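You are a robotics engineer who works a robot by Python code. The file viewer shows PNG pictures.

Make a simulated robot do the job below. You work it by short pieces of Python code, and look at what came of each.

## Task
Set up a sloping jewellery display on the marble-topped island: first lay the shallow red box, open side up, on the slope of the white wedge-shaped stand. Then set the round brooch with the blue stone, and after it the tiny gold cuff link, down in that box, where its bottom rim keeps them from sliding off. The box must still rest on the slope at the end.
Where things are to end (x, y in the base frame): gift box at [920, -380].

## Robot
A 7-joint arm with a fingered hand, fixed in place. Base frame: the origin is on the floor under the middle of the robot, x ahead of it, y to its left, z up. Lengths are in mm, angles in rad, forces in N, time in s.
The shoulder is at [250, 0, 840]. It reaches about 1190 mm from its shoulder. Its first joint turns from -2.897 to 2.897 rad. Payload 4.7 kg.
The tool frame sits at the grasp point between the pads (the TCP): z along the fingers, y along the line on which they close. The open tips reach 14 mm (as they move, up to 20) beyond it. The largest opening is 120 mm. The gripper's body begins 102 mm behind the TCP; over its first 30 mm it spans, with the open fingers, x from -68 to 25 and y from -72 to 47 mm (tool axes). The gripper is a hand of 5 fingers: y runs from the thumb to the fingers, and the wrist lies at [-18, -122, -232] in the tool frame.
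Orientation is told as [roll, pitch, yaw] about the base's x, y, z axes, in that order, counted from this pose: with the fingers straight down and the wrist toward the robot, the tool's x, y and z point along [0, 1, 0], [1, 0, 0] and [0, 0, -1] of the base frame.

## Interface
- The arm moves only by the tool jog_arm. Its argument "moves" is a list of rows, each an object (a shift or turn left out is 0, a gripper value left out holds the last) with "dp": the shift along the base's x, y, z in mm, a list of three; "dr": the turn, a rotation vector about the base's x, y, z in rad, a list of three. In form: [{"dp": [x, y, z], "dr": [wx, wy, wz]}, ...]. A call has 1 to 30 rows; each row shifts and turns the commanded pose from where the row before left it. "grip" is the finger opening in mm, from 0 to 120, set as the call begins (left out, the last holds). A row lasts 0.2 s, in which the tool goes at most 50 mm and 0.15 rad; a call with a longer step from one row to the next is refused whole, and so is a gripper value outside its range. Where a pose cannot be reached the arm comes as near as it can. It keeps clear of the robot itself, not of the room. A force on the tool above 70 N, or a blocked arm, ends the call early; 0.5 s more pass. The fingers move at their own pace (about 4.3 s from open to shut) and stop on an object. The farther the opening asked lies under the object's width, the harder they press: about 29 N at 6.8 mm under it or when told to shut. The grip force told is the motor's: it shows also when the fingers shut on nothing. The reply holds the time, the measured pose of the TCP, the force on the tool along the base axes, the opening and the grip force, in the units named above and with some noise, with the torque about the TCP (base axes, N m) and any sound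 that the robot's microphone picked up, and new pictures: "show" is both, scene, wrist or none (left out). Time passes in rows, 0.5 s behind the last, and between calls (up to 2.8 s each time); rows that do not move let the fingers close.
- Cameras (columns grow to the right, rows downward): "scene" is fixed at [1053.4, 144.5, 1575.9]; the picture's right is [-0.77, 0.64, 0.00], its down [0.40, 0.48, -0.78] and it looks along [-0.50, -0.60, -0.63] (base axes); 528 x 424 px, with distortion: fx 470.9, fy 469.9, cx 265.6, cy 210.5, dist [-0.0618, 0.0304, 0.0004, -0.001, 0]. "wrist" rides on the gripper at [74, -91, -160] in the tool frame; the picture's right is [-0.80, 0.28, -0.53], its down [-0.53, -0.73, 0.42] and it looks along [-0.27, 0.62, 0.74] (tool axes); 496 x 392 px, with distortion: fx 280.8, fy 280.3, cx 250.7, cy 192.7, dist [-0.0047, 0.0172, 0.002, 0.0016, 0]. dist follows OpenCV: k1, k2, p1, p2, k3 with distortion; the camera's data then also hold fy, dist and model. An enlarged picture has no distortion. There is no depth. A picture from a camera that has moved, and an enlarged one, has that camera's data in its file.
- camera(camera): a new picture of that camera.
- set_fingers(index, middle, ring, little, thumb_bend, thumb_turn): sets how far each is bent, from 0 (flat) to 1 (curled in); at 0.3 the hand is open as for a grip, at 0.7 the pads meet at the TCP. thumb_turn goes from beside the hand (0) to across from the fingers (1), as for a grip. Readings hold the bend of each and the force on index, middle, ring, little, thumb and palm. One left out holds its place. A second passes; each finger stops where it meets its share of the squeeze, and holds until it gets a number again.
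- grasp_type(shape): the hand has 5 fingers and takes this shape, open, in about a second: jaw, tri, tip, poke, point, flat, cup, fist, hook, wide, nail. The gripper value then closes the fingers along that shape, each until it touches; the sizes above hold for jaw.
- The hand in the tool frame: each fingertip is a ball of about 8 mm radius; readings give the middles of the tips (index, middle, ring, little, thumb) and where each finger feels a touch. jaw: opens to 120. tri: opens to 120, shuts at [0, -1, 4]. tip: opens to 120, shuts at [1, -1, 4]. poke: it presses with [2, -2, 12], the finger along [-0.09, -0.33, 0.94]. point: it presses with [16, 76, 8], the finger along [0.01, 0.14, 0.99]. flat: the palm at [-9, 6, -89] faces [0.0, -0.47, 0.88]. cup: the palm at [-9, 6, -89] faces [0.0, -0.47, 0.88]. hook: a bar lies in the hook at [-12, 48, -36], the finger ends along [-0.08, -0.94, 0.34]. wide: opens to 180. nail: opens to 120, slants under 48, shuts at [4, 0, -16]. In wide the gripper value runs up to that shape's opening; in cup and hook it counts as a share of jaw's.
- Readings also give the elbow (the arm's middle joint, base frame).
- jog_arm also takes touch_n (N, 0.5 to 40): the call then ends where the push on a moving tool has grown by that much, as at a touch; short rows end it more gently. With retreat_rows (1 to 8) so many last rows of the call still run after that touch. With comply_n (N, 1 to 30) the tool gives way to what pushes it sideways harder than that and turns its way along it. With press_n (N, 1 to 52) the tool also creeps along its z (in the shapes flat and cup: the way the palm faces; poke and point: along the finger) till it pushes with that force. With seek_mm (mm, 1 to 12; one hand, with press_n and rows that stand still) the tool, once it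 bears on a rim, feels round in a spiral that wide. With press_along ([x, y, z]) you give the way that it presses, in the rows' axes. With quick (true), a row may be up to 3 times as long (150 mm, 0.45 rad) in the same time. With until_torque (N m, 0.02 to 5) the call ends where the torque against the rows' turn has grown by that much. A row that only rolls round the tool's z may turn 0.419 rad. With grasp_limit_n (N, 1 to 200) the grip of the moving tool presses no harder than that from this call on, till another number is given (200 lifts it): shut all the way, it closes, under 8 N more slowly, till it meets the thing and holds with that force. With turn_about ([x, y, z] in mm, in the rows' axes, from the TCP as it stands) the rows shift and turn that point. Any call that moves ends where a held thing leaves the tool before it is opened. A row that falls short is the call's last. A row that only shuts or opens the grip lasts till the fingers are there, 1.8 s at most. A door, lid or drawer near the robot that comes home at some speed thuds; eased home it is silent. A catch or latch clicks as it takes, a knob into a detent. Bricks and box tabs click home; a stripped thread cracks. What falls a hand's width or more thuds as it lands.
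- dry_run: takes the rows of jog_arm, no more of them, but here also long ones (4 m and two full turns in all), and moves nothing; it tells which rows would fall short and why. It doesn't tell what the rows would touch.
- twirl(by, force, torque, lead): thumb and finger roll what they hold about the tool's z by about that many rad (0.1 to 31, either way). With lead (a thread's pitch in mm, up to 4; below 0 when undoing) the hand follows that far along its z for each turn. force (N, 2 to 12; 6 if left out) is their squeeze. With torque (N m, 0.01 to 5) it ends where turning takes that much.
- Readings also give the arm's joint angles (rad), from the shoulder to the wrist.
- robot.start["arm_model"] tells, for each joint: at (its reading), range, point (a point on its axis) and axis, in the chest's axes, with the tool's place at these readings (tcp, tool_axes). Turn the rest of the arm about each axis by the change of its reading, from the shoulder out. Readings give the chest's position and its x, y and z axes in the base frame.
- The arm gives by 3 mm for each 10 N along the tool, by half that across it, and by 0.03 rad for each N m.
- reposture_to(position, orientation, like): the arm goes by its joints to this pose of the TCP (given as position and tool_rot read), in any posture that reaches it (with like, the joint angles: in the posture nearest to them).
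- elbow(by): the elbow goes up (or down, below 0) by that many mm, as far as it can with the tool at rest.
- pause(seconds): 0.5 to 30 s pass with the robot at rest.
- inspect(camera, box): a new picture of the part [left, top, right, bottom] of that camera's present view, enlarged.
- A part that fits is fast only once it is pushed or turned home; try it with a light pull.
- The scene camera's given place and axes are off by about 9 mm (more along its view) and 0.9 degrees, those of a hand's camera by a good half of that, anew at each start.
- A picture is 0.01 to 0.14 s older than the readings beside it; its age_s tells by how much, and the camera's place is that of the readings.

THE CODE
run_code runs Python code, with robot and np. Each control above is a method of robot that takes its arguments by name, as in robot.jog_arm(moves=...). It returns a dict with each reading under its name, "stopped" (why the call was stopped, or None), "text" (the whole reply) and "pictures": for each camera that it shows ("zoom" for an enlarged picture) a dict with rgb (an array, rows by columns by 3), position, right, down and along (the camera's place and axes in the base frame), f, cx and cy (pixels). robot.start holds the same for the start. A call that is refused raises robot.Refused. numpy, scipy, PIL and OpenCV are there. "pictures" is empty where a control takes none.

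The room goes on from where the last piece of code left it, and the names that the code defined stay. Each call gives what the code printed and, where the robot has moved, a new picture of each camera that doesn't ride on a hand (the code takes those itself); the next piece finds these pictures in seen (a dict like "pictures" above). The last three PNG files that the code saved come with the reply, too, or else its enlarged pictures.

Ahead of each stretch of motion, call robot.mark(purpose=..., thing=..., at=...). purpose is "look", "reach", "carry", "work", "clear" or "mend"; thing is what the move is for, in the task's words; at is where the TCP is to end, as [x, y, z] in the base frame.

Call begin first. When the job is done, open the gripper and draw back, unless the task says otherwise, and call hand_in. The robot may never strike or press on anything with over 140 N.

Request:
begin()

```text
The code runs in /workdir/runs/start0.
time_s: 0.0
position: [472.7, -134.1, 1210.7]
tool_rot: [0.0, 0.0, 0.001]
ft_force: [-0.2, -0.1, 0.7]
ft_torque: [0.03, 0.01, 0.03]
grip_width: 119.5
gripper_force: 0.0
shape: jaw
bend: [0.3, 0.3, 0.3, 0.3, 0.3, 0.97]
finger forces: [0.0, 0.0, 0.0, 0.0, 0.1, 0.0]
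fingertips: [[7.6, 67.6, 4.1], [-13.6, 68.4, 5.6], [-33.6, 69.0, 0.2], [-50.8, 67.2, -21.6], [0.0, -68.4, 2.4]]
joint angles: [0.988, -0.611, 0.113, 1.768, 0.527, 1.491, -0.927]
elbow: [130.2, 182.7, 1272.6]
chest position: [250.5, 0.3, 840.1]
chest axes: [[1.0, 0.0, -0.0001], [0.0, 1.0, 0.0], [0.0001, 0.0, 1.0]]
at 0 s; pictures: scene
```

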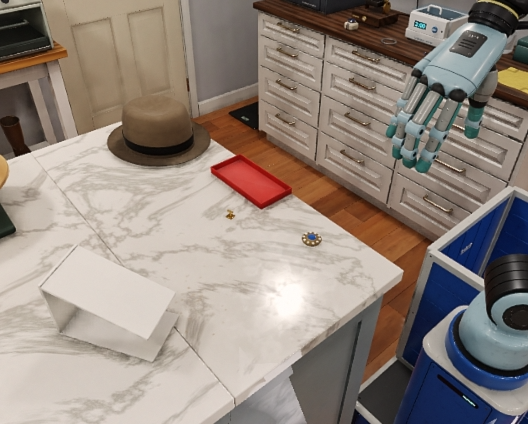

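```python
import json
from PIL import Image
s=robot.start
print(s.keys())
print(s['arm_model'])
for k,v in s['pictures'].items():
    print(k,{a:b for a,b in v.items() if a!='rgb'})
def save(p,name,sc=1):
    im=Image.fromarray(np.asarray(p['rgb']).astype(np.uint8))
    if sc!=1: im=im.resize((int(im.width*sc),int(im.height*sc)),Image.LANCZOS)
    im.save(name)
r=robot.camera(camera='wrist'); w0=r['pictures']['wrist']; print({a:b for a,b in w0.items() if a!='rgb'})
save(w0,'w0.png',2)
zb=robot.inspect(camera='scene',box=[200,140,330,250])['pictures']['zoom']
zs=robot.inspect(camera='scene',box=[25,230,195,370])['pictures']['zoom']
print({a:b for a,b in zb.items() if a!='rgb'}, zb['rgb'].shape)
save(zb,'zb.png');save(zs,'zs.png')
```

```text
dict_keys(['stopped', 'text', 'time_s', 'position', 'tool_rot', 'ft_force', 'ft_torque', 'grip_width', 'gripper_force', 'shape', 'bend', 'finger forces', 'fingertips', 'joint angles', 'elbow', 'chest position', 'chest axes', 'pictures', 'arm_model'])
{'at': [0.98698, -0.61121, 0.11362, 1.76732, 0.52796, 1.49069, -0.92642], 'range': [[-2.86234, 2.86234], [-1.46608, 2.05949], [-0.45379, 1.65806], [0.03491, 2.56563], [-2.86234, 2.86234], [-2.00713, 2.00713], [-3.00197, 3.00197]], 'point': [[0.0, 0.0, -159.9], [-0.1, 0.0, 0.1], [-77.2, 116.7, 199.8], [-120.7, 182.6, 434.3], [-54.9, 82.9, 515.9], [99.9, -151.4, 603.1], [142.0, -151.4, 547.2]], 'axis': [[0.0001, 0.0, -1.0], [0.8344, 0.5512, 0.0001], [0.8344, 0.5512, 0.0001], [0.8344, 0.5512, 0.0001], [0.5264, -0.7969, 0.2966], [0.6384, 0.6008, 0.4811], [0.6019, 0.0, -0.7986]], 'slides': [False, False, False, False, False, False, False], 'tcp': [222.4, -133.6, 370.9], 'tool_axes': [[0.0, 1.0, -0.0001], [1.0, 0.0, 0.0001], [0.0001, -0.0001, -1.0]]}
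scene {'position': array([1053.4,  144.5, 1575.9]), 'right': array([-0.7654,  0.6435,  0.    ]), 'down': array([ 0.4042,  0.4808, -0.7781]), 'along': array([-0.5008, -0.5956, -0.6281]), 'f': 470.9, 'cx': 265.6, 'cy': 210.5, 'fy': 469.9, 'dist': array([-0.0618,  0.0304,  0.0004, -0.001 ,  0.    ]), 'model': 'radial', 'age_s': 0.039}
wrist {'position': array([ 380.5,  -60.5, 1369.8]), 'right': array([ 0.2817, -0.803 ,  0.5252]), 'down': array([-0.7324, -0.5335, -0.4229]), 'along': array([ 0.6199, -0.2655, -0.7385]), 'f': 280.8, 'cx': 250.7, 'cy': 192.7, 'fy': 280.3, 'dist': array([-0.0047,  0.0172,  0.002 ,  0.0016,  0.    ]), 'model': 'radial', 'age_s': 0.041}
{'position': array([ 380.5,  -60.5, 1369.8]), 'right': array([ 0.2817, -0.803 ,  0.5252]), 'down': array([-0.7324, -0.5335, -0.4229]), 'along': array([ 0.6199, -0.2655, -0.7385]), 'f': 280.8, 'cx': 250.7, 'cy': 192.7, 'fy': 280.3, 'dist': array([-0.0047,  0.0172,  0.002 ,  0.0016,  0.    ]), 'model': 'radial', 'age_s': 0.041}
{'position': array([1053.4,  144.5, 1575.9]), 'right': array([-0.7654,  0.6435,  0.    ]), 'down': array([ 0.4042,  0.4808, -0.7781]), 'along': array([-0.5008, -0.5956, -0.6281]), 'f': 1810.3, 'cx': 266.2, 'cy': 272.4, 'age_s': 0.039} (425, 528, 3)
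at 0 s; pictures: w0.png, zb.png, zs.png
```

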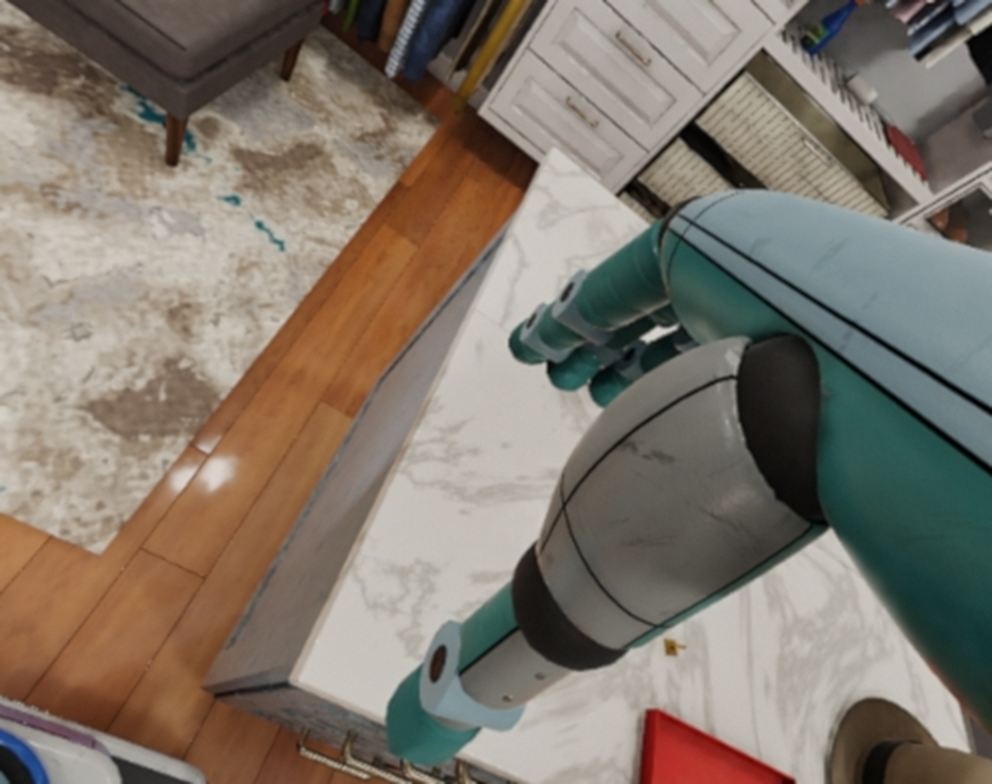

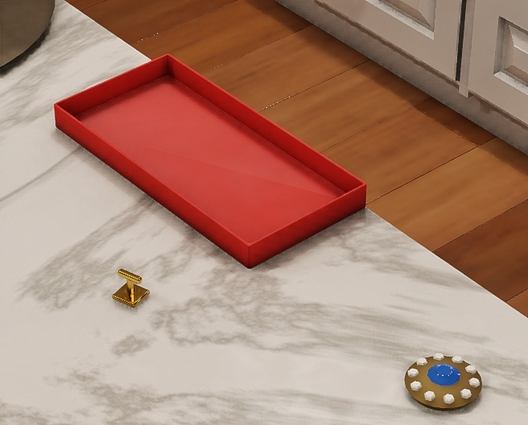

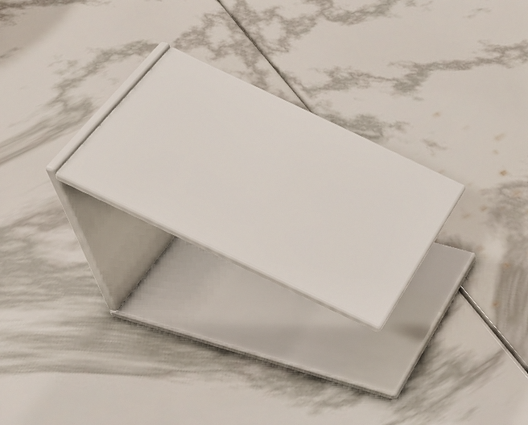

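```python
import cv2
def ray(p,u,v):
    f=p['f'];fy=p.get('fy',f)
    if 'dist' in p and p['dist'] is not None:
        K=np.array([[f,0,p['cx']],[0,fy,p['cy']],[0,0,1]])
        x,y=cv2.undistortPoints(np.array([[[u,v]]],float),K,np.array(p['dist'],float))[0,0]
    else:
        x=(u-p['cx'])/f;y=(v-p['cy'])/fy
    d=np.array(p['right'])*x+np.array(p['down'])*y+np.array(p['along'])
    return np.array(p['position'],float),d/np.linalg.norm(d)
def onz(p,u,v,z):
    o,d=ray(p,u,v);return o+d*(z-o[2])/d[2]
def proj(p,X):
    X=np.array(X,float)-p['position']
    x=X@p['right']/(X@p['along']);y=X@p['down']/(X@p['along'])
    if 'dist' in p:
        k1,k2,p1,p2,k3=p['dist'];r2=x*x+y*y;k=1+k1*r2+k2*r2*r2+k3*r2**3
        x,y=x*k+2*p1*x*y+p2*(r2+2*x*x),y*k+p1*(r2+2*y*y)+2*p2*x*y
    return np.array([p['f']*x+p['cx'],p.get('fy',p['f'])*y+p['cy']])
def tri(*rs):
    A=np.zeros((3,3));b=np.zeros(3)
    for o,d in rs:
        M=np.eye(3)-np.outer(d,d);A+=M;b+=M@o
    X=np.linalg.solve(A,b)
    return X,[np.linalg.norm(np.cross(X-o,d)) for o,d in rs]
def zoom(cam,box,name,sc=2):
    p=robot.inspect(camera=cam,box=list(box))['pictures']['zoom'];save(p,name,sc);return p
np.set_printoptions(precision=3,suppress=True)
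zw1=zoom('wrist',[305,305,415,392],'zw1.png')
zb1=zoom('scene',[203,148,303,228],'zb1.png')
sc0=robot.camera(camera='scene')['pictures']['scene'];save(sc0,'sc0.png',2)
print(zw1['rgb'].shape,zb1['rgb'].shape)
```

```text
(388, 496, 3) (425, 528, 3)
at 0 s; pictures: zw1.png, zb1.png, sc0.png
```

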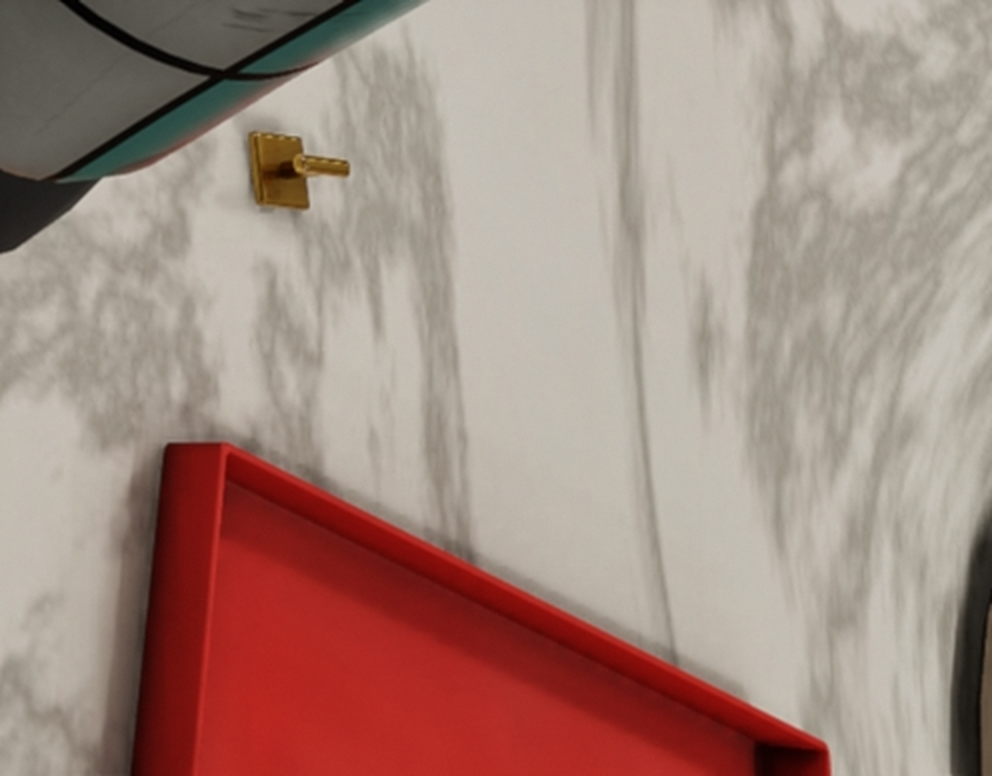

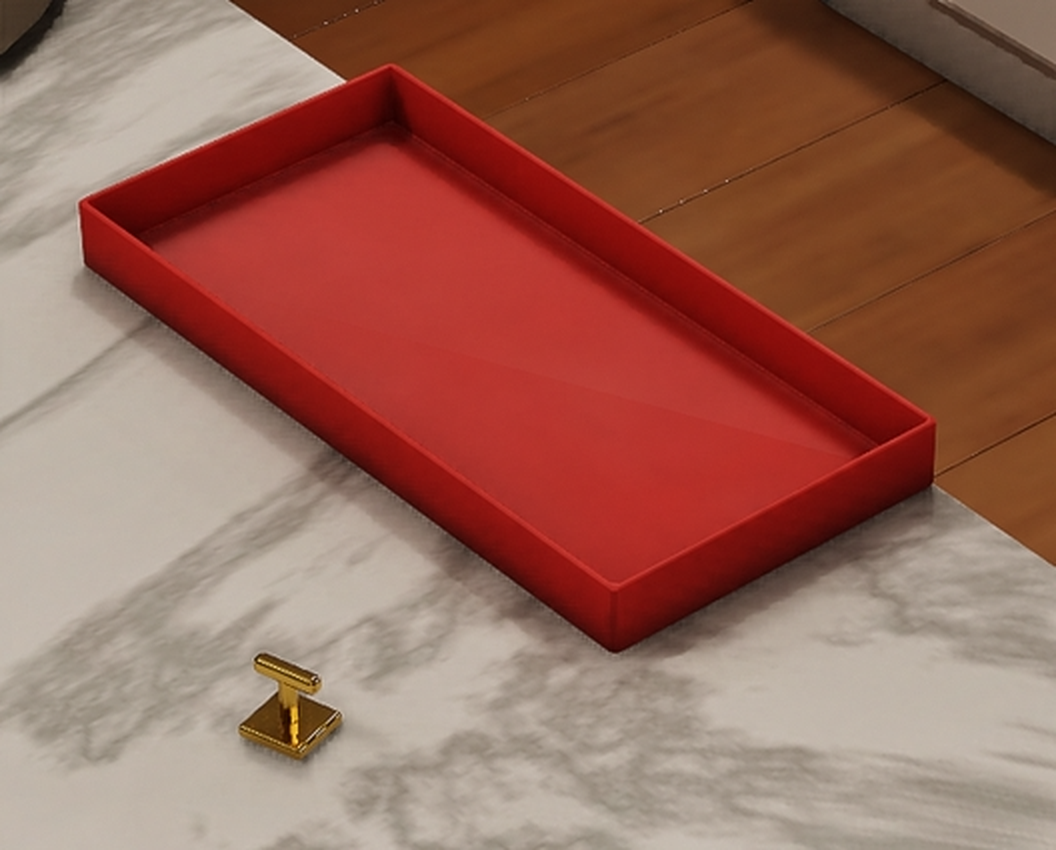

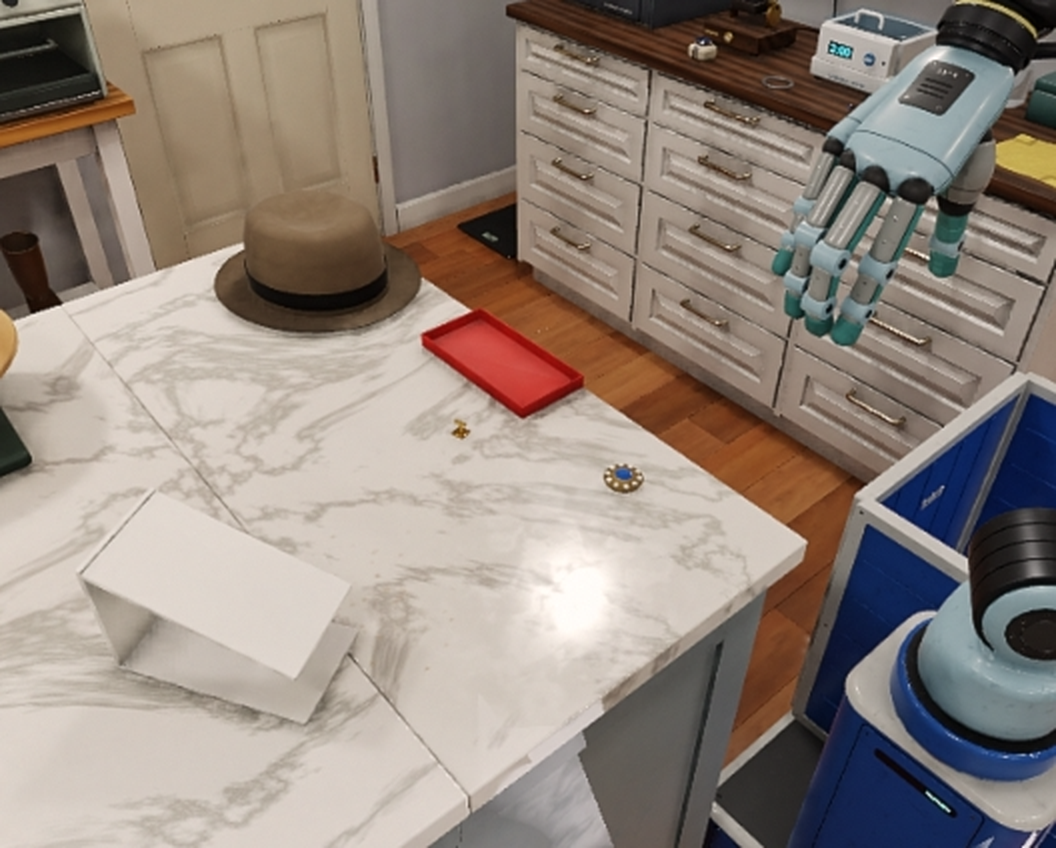

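```python
def R2(p,U,V,sc=2): return ray(p,(U+.5)/sc-.5,(V+.5)/sc-.5)
def Z2(p,U,V,z,sc=2): return onz(p,(U+.5)/sc-.5,(V+.5)/sc-.5,z)
pairs={'box top near':((zb1,614,586),(zw1,225,444)),'box bot near':((zb1,614,652),(zw1,166,446)),'box top far':((zb1,79,203),(zw1,828,745)),
'cuff base':((zb1,290,722),(zw1,280,170)),'cuff bar':((zb1,287,672),(zw1,321,166)),'table corner':((sc0,806,542),(w0,293,682))}
for k,(a,b) in pairs.items(): print(k,tri(R2(*a),R2(*b)))
zs1=zoom('scene',[30,235,190,365],'zs1.png')
zbr=zoom('scene',[290,220,334,256],'zbr.png')
zcu=zoom('scene',[208,197,252,233],'zcu.png')
```

```text
box top near (array([ 529.469, -490.097,  926.589]), [np.float64(5.404325892659781), np.float64(5.404325892659892)])
box bot near (array([ 529.237, -490.507,  908.489]), [np.float64(5.310211724469607), np.float64(5.310211724469708)])
box top far (array([ 532.485, -684.165,  925.637]), [np.float64(5.255155896000464), np.float64(5.255155896000218)])
cuff base (array([ 597.584, -514.372,  910.102]), [np.float64(5.460391381867699), np.float64(5.460391381867472)])
cuff bar (array([ 597.458, -514.453,  923.159]), [np.float64(5.6946482294664005), np.float64(5.694648229466346)])
table corner (array([ 434.151, -166.078,  905.876]), [np.float64(6.269911776020173), np.float64(6.269911776020037)])
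at 0 s; pictures: zs1.png, zbr.png, zcu.png
```

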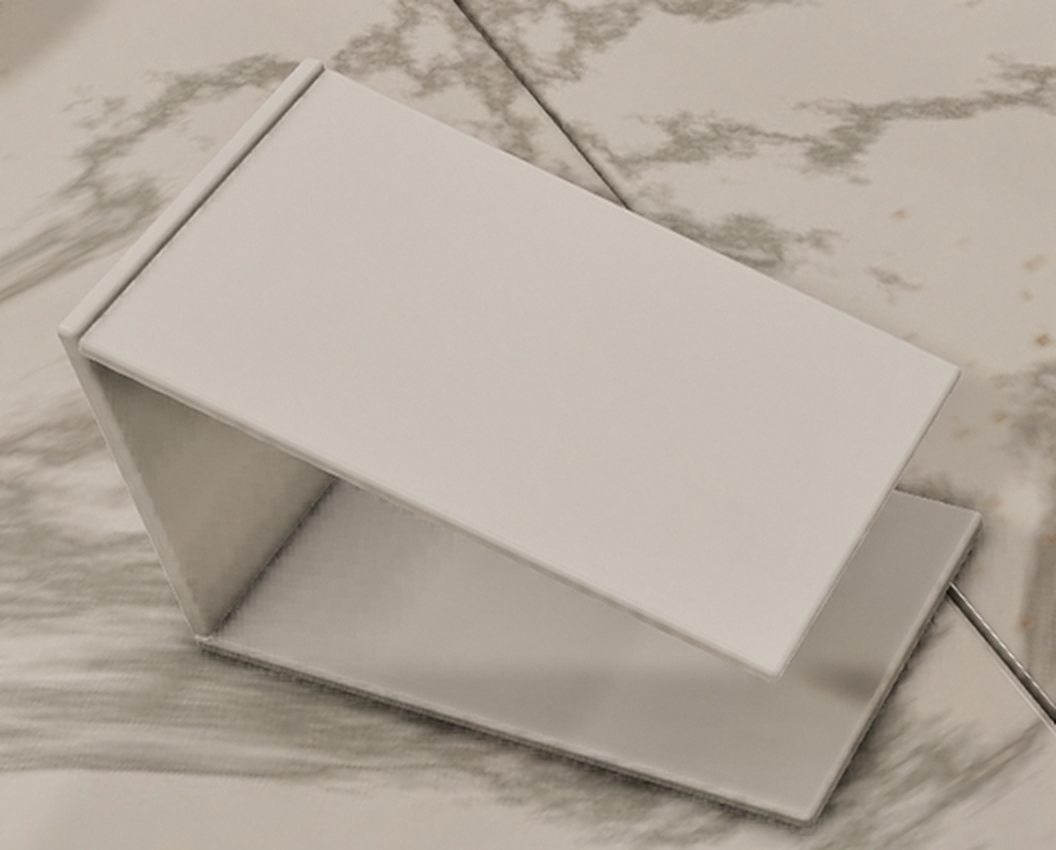

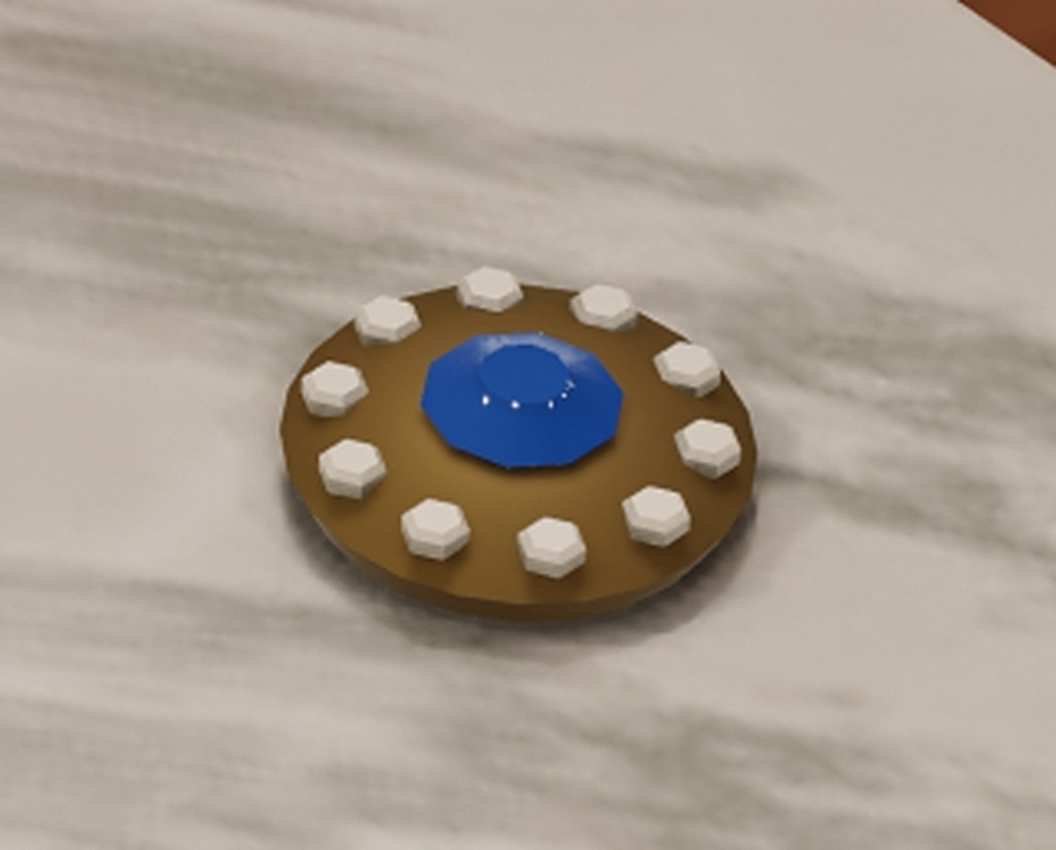

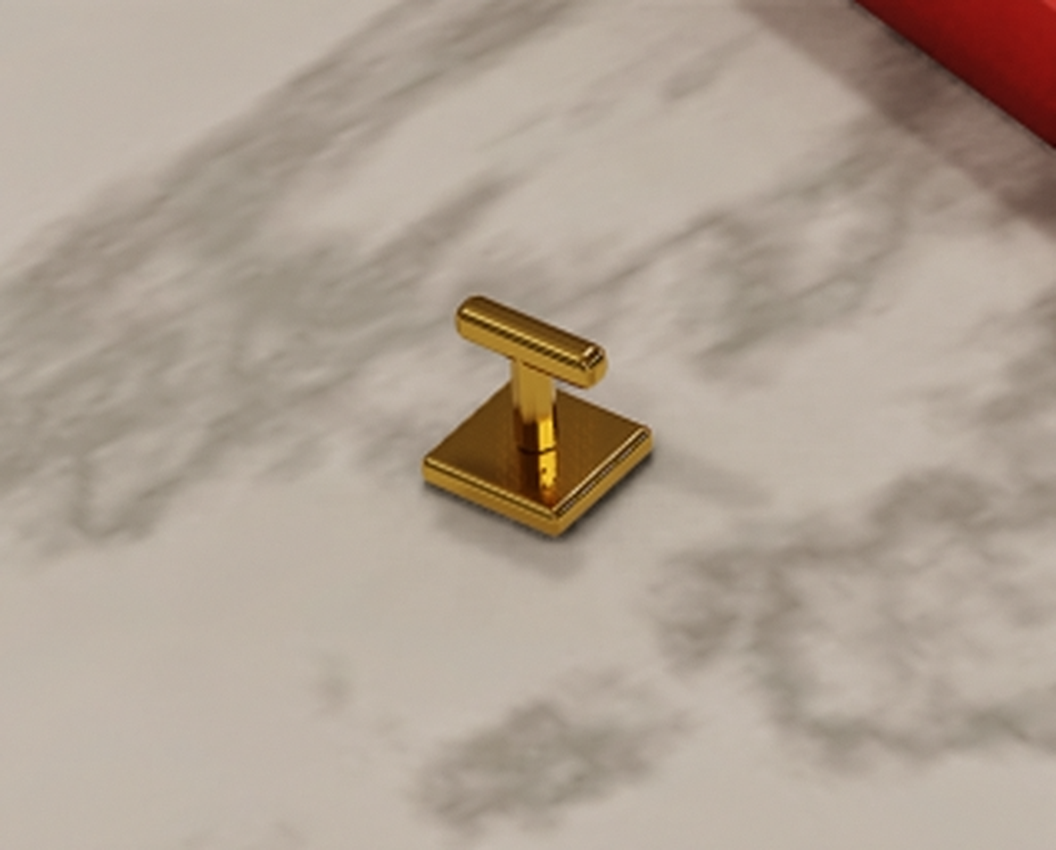

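```python
from scipy.optimize import least_squares
from scipy.spatial.transform import Rotation as Rot
ZT=907
for n,(U,V) in dict(b_backnear=(200,648),b_frontnear=(812,826),b_frontfar=(980,522)).items(): print(n,Z2(zs1,U,V,ZT))
for n,(U,V) in dict(a=(614,586),b=(79,203),c=(391,64),d=(936,421)).items(): print('box',n,Z2(zb1,U,V,ZT+18))
print('brooch',Z2(zbr,518,445,ZT+4),Z2(zbr,280,435,ZT+4),Z2(zbr,758,458,ZT+4))
print('cuff',[Z2(zcu,U,V,ZT+2.5) for U,V in[(422,462),(556,516),(654,428),(535,445)]])
def stand_pts(q,zt):
    cx,cy,yaw,L,W,zc,sl,Lb,off=q
    a=np.array([np.cos(yaw),np.sin(yaw),0]);b=np.array([-np.sin(yaw),np.cos(yaw),0]);z=np.array([0,0,1.])
    c=np.array([cx,cy,zc]);d=a*np.cos(sl)-z*np.sin(sl)
    cb=np.array([cx,cy,zt])+a*off
    return dict(hn=c-d*L/2-b*W/2,hf=c-d*L/2+b*W/2,ln=c+d*L/2-b*W/2,lf=c+d*L/2+b*W/2,bbn=cb-a*Lb/2-b*W/2,bfn=cb+a*Lb/2-b*W/2,bff=cb+a*Lb/2+b*W/2)
obs=dict(hn=(80,346),hf=(327,68),ln=(778,672),lf=(961,370),bbn=(200,648),bfn=(812,826),bff=(980,522))
def res(q):
    P=stand_pts(q,ZT)
    return np.concatenate([proj(zs1,P[k])*2+.5-np.array(v) for k,v in obs.items()]+[[q[8]*.5]])
o=least_squares(res,[920,-380,2.0,200,120,1000,.3,200,0]);print(o.x,o.fun,np.degrees(o.x[[2,6]]));print(stand_pts(o.x,ZT))
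zh=zoom('scene',[375,95,495,185],'zh.png')
zwf=zoom('wrist',[235,120,355,215],'zwf.png')
zwt=zoom('wrist',[170,297,290,392],'zwt.png')
```

```text
b_backnear [1010.959 -457.609  907.   ]
b_frontnear [ 913.312 -305.461  907.   ]
b_frontfar [ 830.086 -359.979  907.   ]
box a [ 525.263 -499.267  925.   ]
box b [ 528.301 -693.54   925.   ]
box c [ 434.408 -694.845  925.   ]
box d [ 432.478 -499.068  925.   ]
brooch [ 510.59  -351.472  911.   ] [ 525.885 -366.054  911.   ] [ 495.472 -336.527  911.   ]
cuff [array([ 603.983, -528.204,  909.5  ]), array([ 599.081, -513.741,  909.5  ]), array([ 584.227, -518.169,  909.5  ]), array([ 594.34 , -523.378,  909.5  ])]
[ 918.18  -404.947    2.143  185.405   99.605 1000.327    0.321  180.276
   -4.25 ] [ 0.131 -2.515 -0.188  2.562  0.124  1.537 -0.379 -1.499 -0.117  0.978
 -1.062 -0.659  1.588 -0.28  -2.125] [122.81   18.393]
{'hn': array([1007.703, -451.894, 1029.578]), 'hf': array([ 923.988, -505.866, 1029.578]), 'ln': array([ 912.372, -304.028,  971.076]), 'lf': array([ 828.657, -358.   ,  971.076]), 'bbn': array([1011.182, -457.291,  907.   ]), 'bfn': array([ 913.498, -305.775,  907.   ]), 'bff': array([ 829.783, -359.747,  907.   ])}
at 0 s; pictures: zh.png, zwf.png, zwt.png
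```

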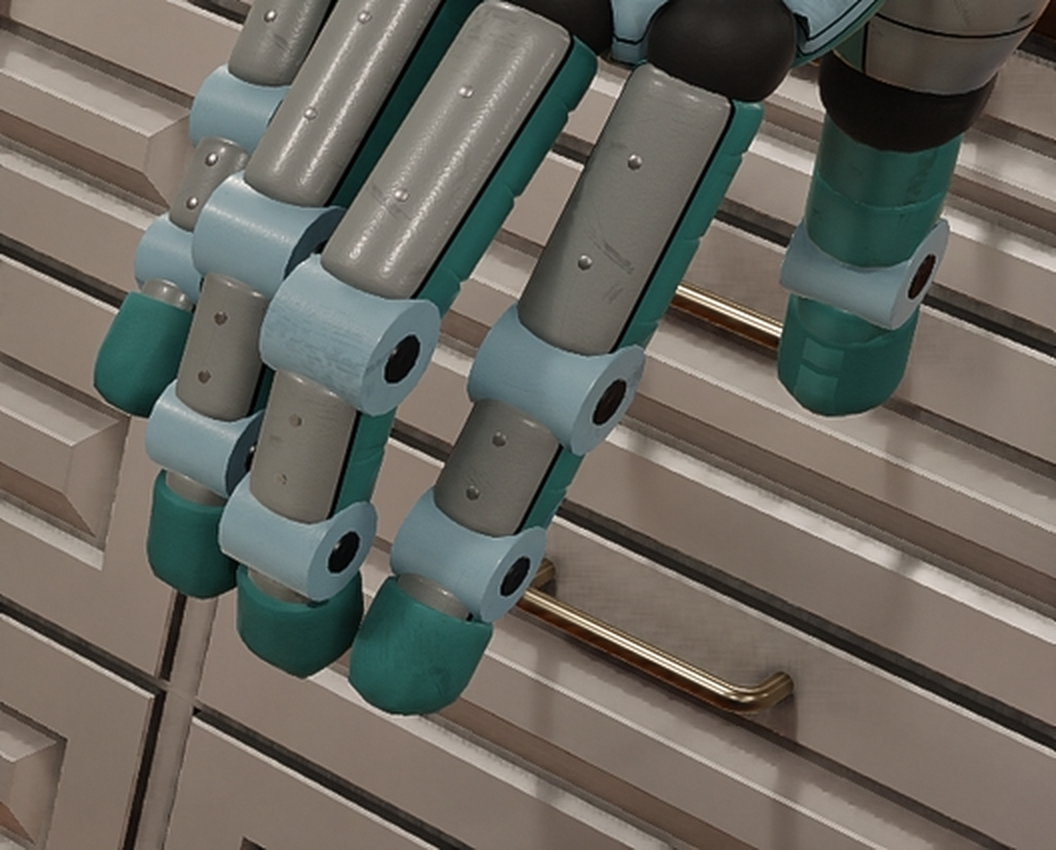

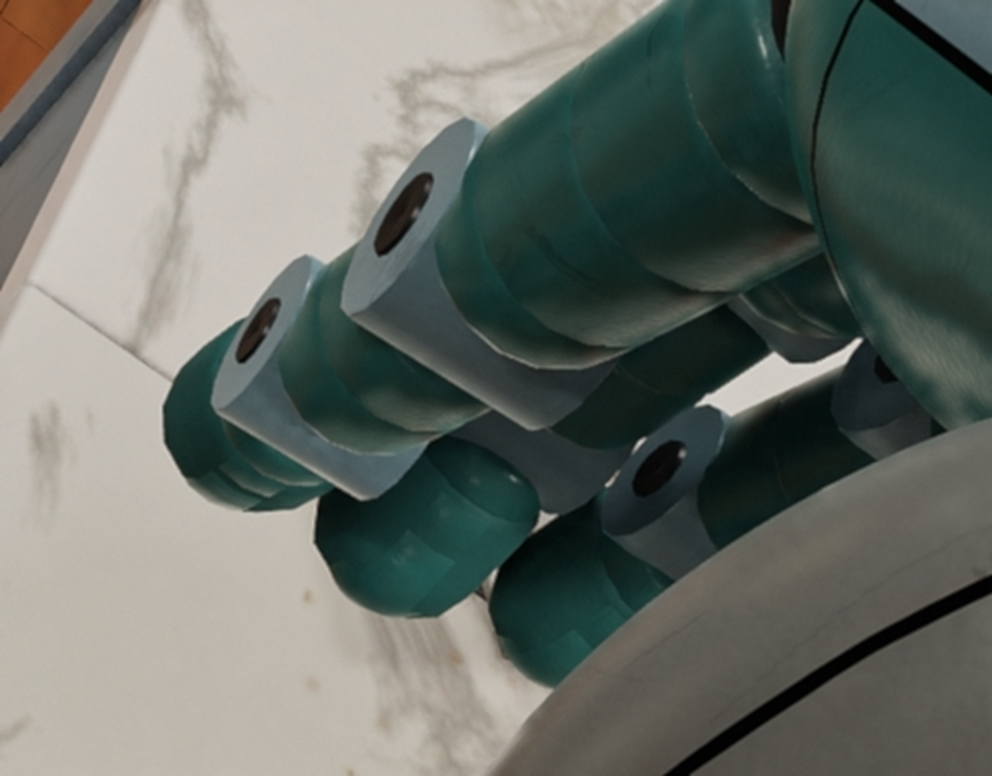

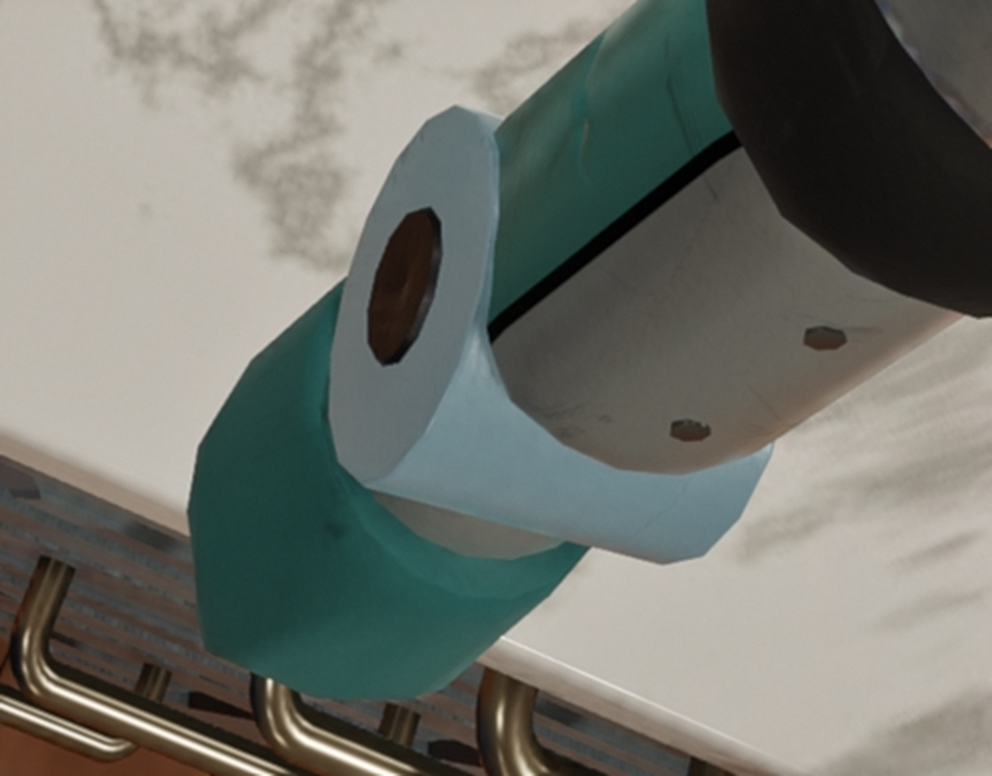

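```python
from PIL import ImageDraw
R0=np.array([[0,1,0],[1,0,0],[0,0,-1.]]).T
def Rt(rpy): return Rot.from_euler('xyz',rpy).as_matrix()@R0
def tipsW(r): return np.array(r['position'])+np.array(r['fingertips'])@Rt(r['tool_rot']).T
def overlay(p,pts,name,sc=2,rad=None,lines=None,pr=None):
    pr=pr or proj
    im=Image.fromarray(np.asarray(p['rgb']).astype(np.uint8));im=im.resize((im.width*sc,im.height*sc),Image.LANCZOS)
    d=ImageDraw.Draw(im)
    for X in pts:
        u,v=(pr(p,X)+.5)*sc-.5
        rr=3 if rad is None else rad*p['f']*sc/((np.array(X)-p['position'])@p['along'])
        d.ellipse([u-rr,v-rr,u+rr,v+rr],outline=(255,255,0));d.point([u,v],fill=(255,0,0))
    for a,b in (lines or []):
        d.line(list((pr(p,a)+.5)*sc-.5)+list((pr(p,b)+.5)*sc-.5),fill=(0,255,0))
    im.save(name)
T=tipsW(s);print(T)
for p,n in[(zh,'zh'),(zwf,'zwf'),(zwt,'zwt')]:
    overlay(p,T,n+'.png',rad=8);print([proj(p,X)*2+.5 for X in T],p['position'])
```

```text
[[ 540.292 -126.432 1206.6  ]
 [ 541.114 -147.632 1205.1  ]
 [ 541.734 -167.631 1210.5  ]
 [ 539.951 -184.833 1232.3  ]
 [ 404.3   -134.168 1208.3  ]]
[array([412.342, 726.736]), array([299.118, 680.235]), array([204.147, 603.416]), array([150.208, 445.849]), array([830.185, 423.486])] [1053.4  144.5 1575.9]
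[array([254.333, 470.73 ]), array([404.857, 580.497]), array([580.137, 654.273]), array([846.617, 669.883]), array([-145.834, 1936.292])] [ 380.5  -60.5 1369.8]
[array([ 787.38 , -983.987]), array([ 939.748, -872.875]), array([1117.175, -798.195]), array([1386.92 , -782.393]), array([382.309, 499.531])] [ 380.5  -60.5 1369.8]
at 0 s; pictures: zh.png, zwf.png, zwt.png
```

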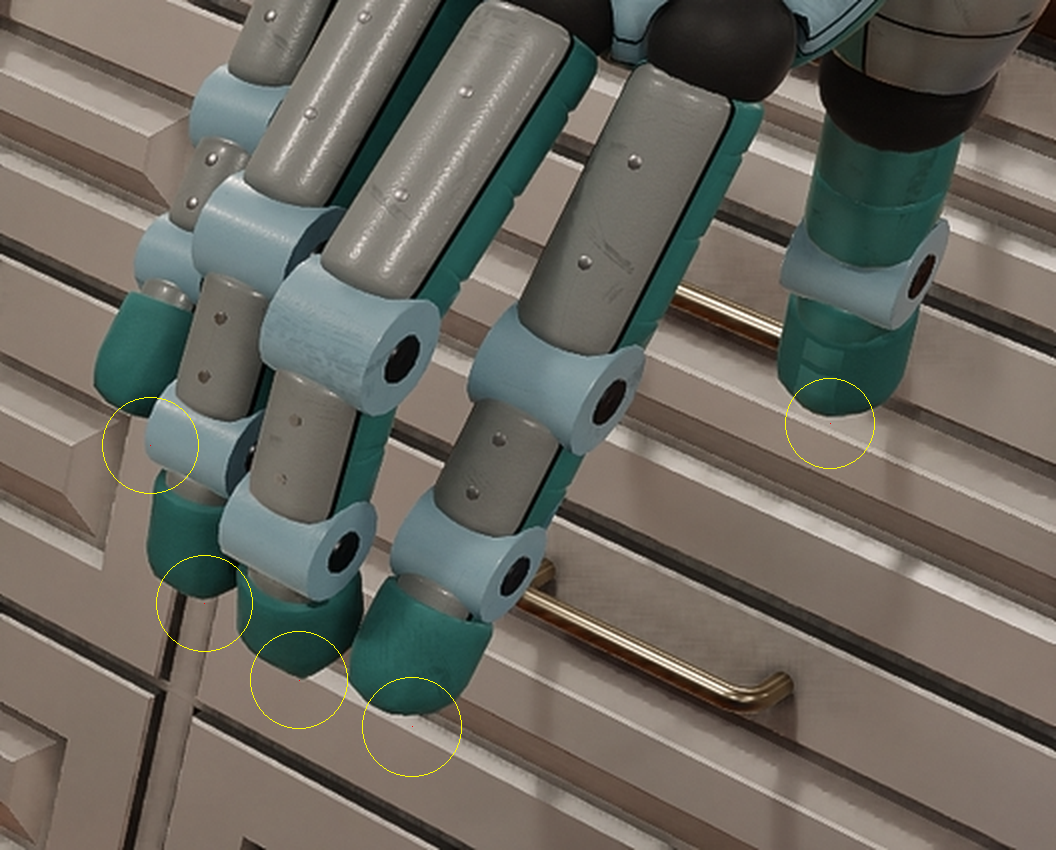

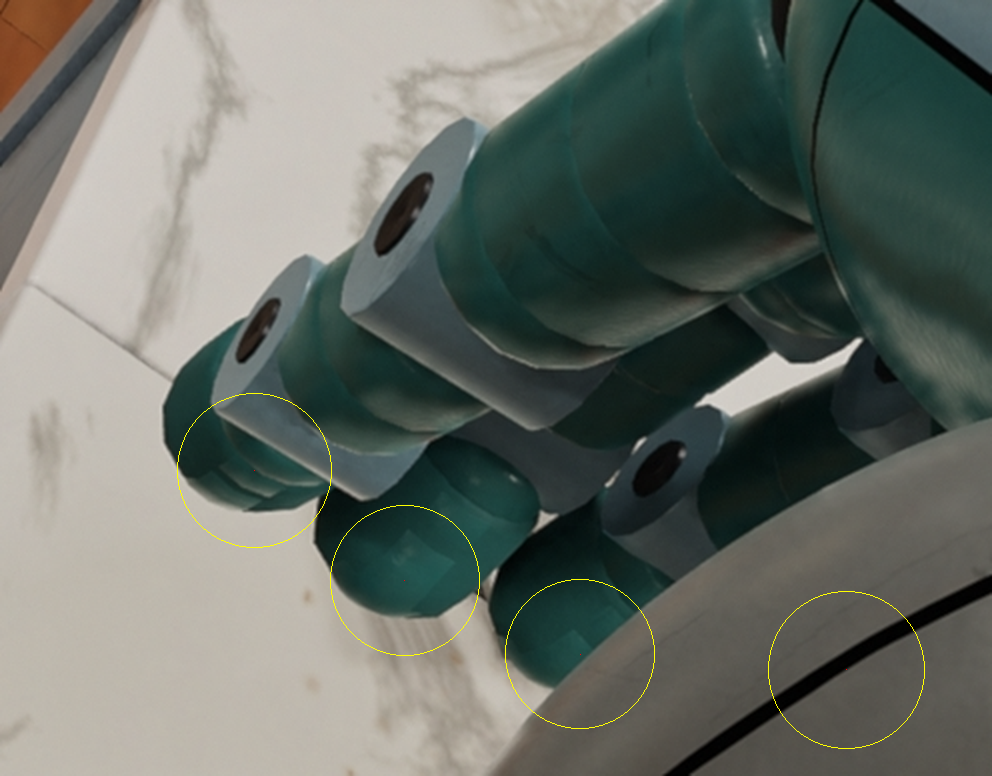

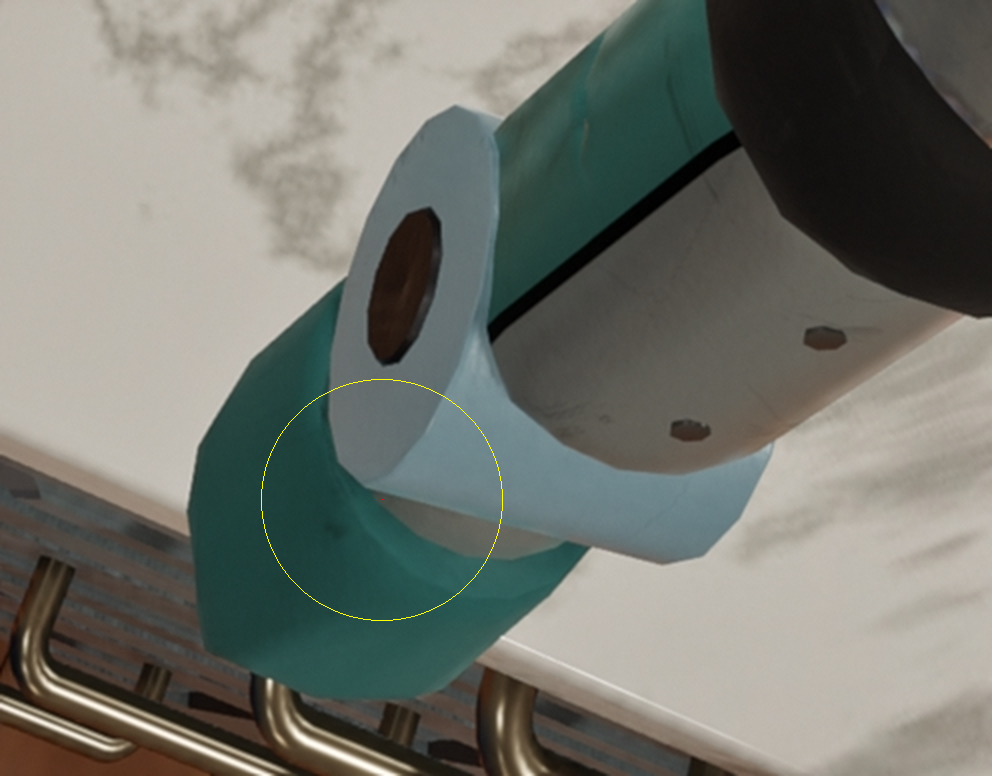

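```python
last=s
LOG=[]
def brief(r):
    print({k:r[k] for k in ['stopped','time_s','position','tool_rot','ft_force','ft_torque','grip_width','gripper_force','finger forces','fingertips','joint angles'] if k in r})
    ex=[k for k in r if k not in s]
    if ex: print({k:r[k] for k in ex})
def rows_path(p0,R0_,way,step=40,rstep=0.12,ease=True,nmin=1):
    # way: list of (pos,R); smooth curve through them
    from scipy.interpolate import PchipInterpolator
    from scipy.spatial.transform import Slerp
    P=np.array([p0]+[w[0] for w in way],float);Rs=Rot.from_matrix(np.array([R0_]+[w[1] for w in way]))
    c=[0]
    for i in range(len(way)):
        c.append(c[-1]+max(np.linalg.norm(P[i+1]-P[i])/step,(Rs[i+1]*Rs[i].inv()).magnitude()/rstep,1e-3))
    c=np.array(c);f=PchipInterpolator(c,P);sl=Slerp(c,Rs)
    n=max(nmin,int(np.ceil(c[-1])))
    while True:
        w=np.ones(n+(2 if ease and n>2 else 0))
        if ease and n>2: w[[0,-1]]=.35;w[[1,-2]]=.75
        t=np.clip(np.concatenate([[0],np.cumsum(w)])/w.sum()*c[-1],0,c[-1])
        Q=f(t);RR=sl(t)
        rows=[dict(dp=(Q[i+1]-Q[i]).tolist(),dr=(RR[i+1]*RR[i].inv()).as_rotvec().tolist()) for i in range(len(t)-1)]
        if max(np.linalg.norm(r['dp']) for r in rows)<49.5 and max(np.linalg.norm(r['dr']) for r in rows)<.148: return rows
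        n+=1
def plan(way,**k): return rows_path(np.array(last['position']),Rt(last['tool_rot']),way,**k)
def jog(rows,**k):
    global last
    r=robot.jog_arm(moves=rows,**k);last=r;LOG.append(r);brief(r);return r
def Rz(a): return Rot.from_rotvec([0,0,a]).as_matrix()
def Rslope(yaw_down,sl):
    b=np.array([-np.sin(yaw_down),np.cos(yaw_down),0]);return Rot.from_rotvec(b*sl).as_matrix()
Rplace=Rslope(2.143,.321)@Rz(2.143-np.pi/2)@R0;print(Rplace)
rows=plan([([487,-585,970],R0),([487,-585,925],R0)])
print(robot.dry_run(moves=rows)['text'])
print(robot.dry_run(moves=[dict(dp=[15,-451,-285]),dict(dp=[0,0,100]),dict(dp=[433,200,30],dr=Rot.from_matrix(Rplace@R0.T).as_rotvec().tolist()),dict(dp=[0,0,-40])])['text'])
robot.mark(purpose='reach',thing='shallow red box',at=[487,-585,925])
r1=jog(plan([([481,-400,1090],R0)]),show='wrist');w1=r1['pictures']['wrist'];save(w1,'w1.png',2)
```

```text
[[-0.514  0.841  0.171]
 [ 0.798  0.541 -0.265]
 [-0.316 -0.    -0.949]]
every row is in reach
fingertips at the last pose, as now bent (base frame): [[554.0, -577.0, 921.0], [554.0, -597.0, 920.0], [555.0, -617.0, 925.0], [553.0, -635.0, 947.0], [417.0, -584.0, 922.0]]
every row is in reach
fingertips at the last pose, as now bent (base frame): [[975.0, -343.0, 1010.0], [985.0, -359.0, 1015.0], [995.0, -374.0, 1026.0], [999.0, -383.0, 1053.0], [863.0, -423.0, 1013.0]]
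{'stopped': None, 'time_s': 2.5, 'position': [480.5, -399.3, 1089.8], 'tool_rot': [0.001, 0.0, 0.001], 'ft_force': [-0.1, -0.2, 0.6], 'ft_torque': [0.0, 0.02, -0.02], 'grip_width': 119.6, 'gripper_force': 0.1, 'finger forces': [0.1, 0.0, 0.1, 0.0, 0.1, 0.0], 'fingertips': [[7.6, 67.6, 4.1], [-13.6, 68.4, 5.6], [-33.6, 69.0, 0.2], [-50.8, 67.2, -21.6], [0.0, -68.4, 2.4]], 'joint angles': [1.319, -0.232, 0.271, 1.623, 0.641, 1.347, -1.422]}
{"joints allow a turn about the tool's z of": [3.316, -1.222]}
at 3 s; pictures: scene, w1.png
```

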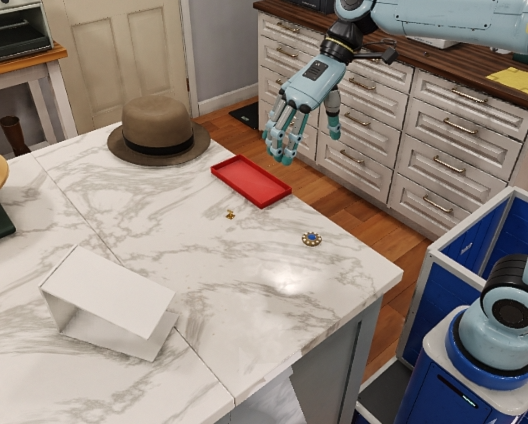

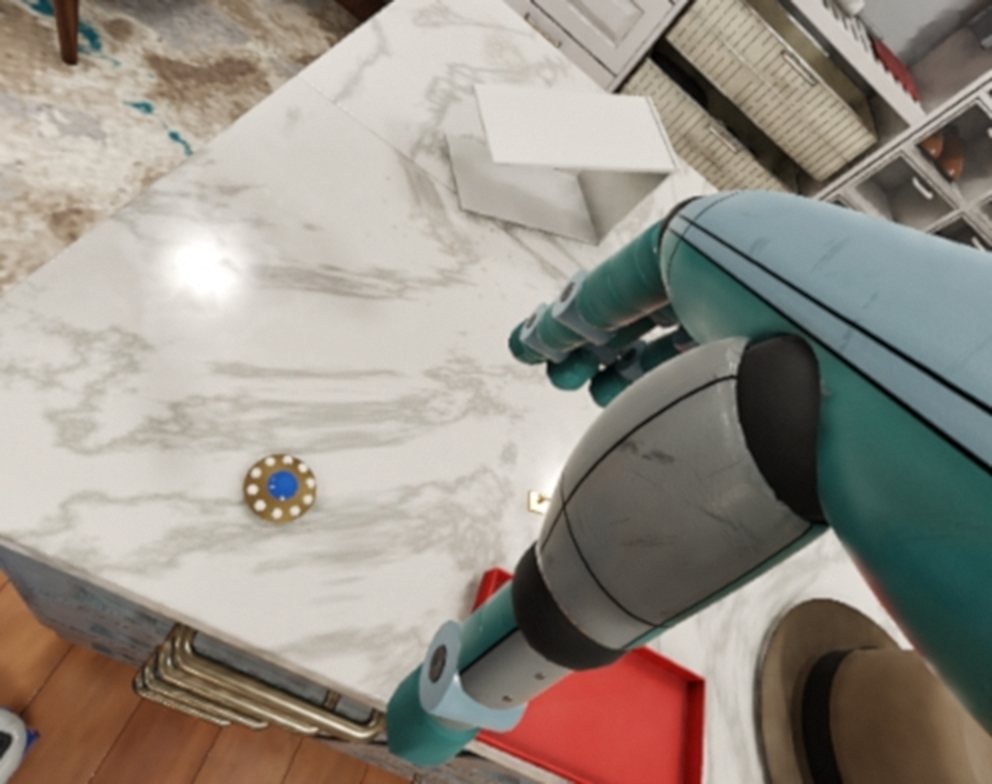

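```python
z1s=zoom('wrist',[212,25,348,133],'a.png')
z1b=zoom('wrist',[105,216,175,272],'b.png')
z1x=zoom('wrist',[225,235,365,360],'c.png')
print(z1s['rgb'].shape,z1b['rgb'].shape,z1x['rgb'].shape)
for p in (w1,z1s,z1b,z1x): print(p['position'],p['along'],p['right'])
```

```text
(388, 496, 3) (388, 496, 3) (388, 496, 3)
[ 388.7 -324.5 1250.1] [ 0.622 -0.264 -0.737] [ 0.28  -0.804  0.524]
[ 388.7 -324.5 1250.1] [ 0.622 -0.264 -0.737] [ 0.28  -0.804  0.524]
[ 388.7 -324.5 1250.1] [ 0.622 -0.264 -0.737] [ 0.28  -0.804  0.524]
[ 388.7 -324.5 1250.1] [ 0.622 -0.264 -0.737] [ 0.28  -0.804  0.524]
at 3 s; pictures: a.png, b.png, c.png
```

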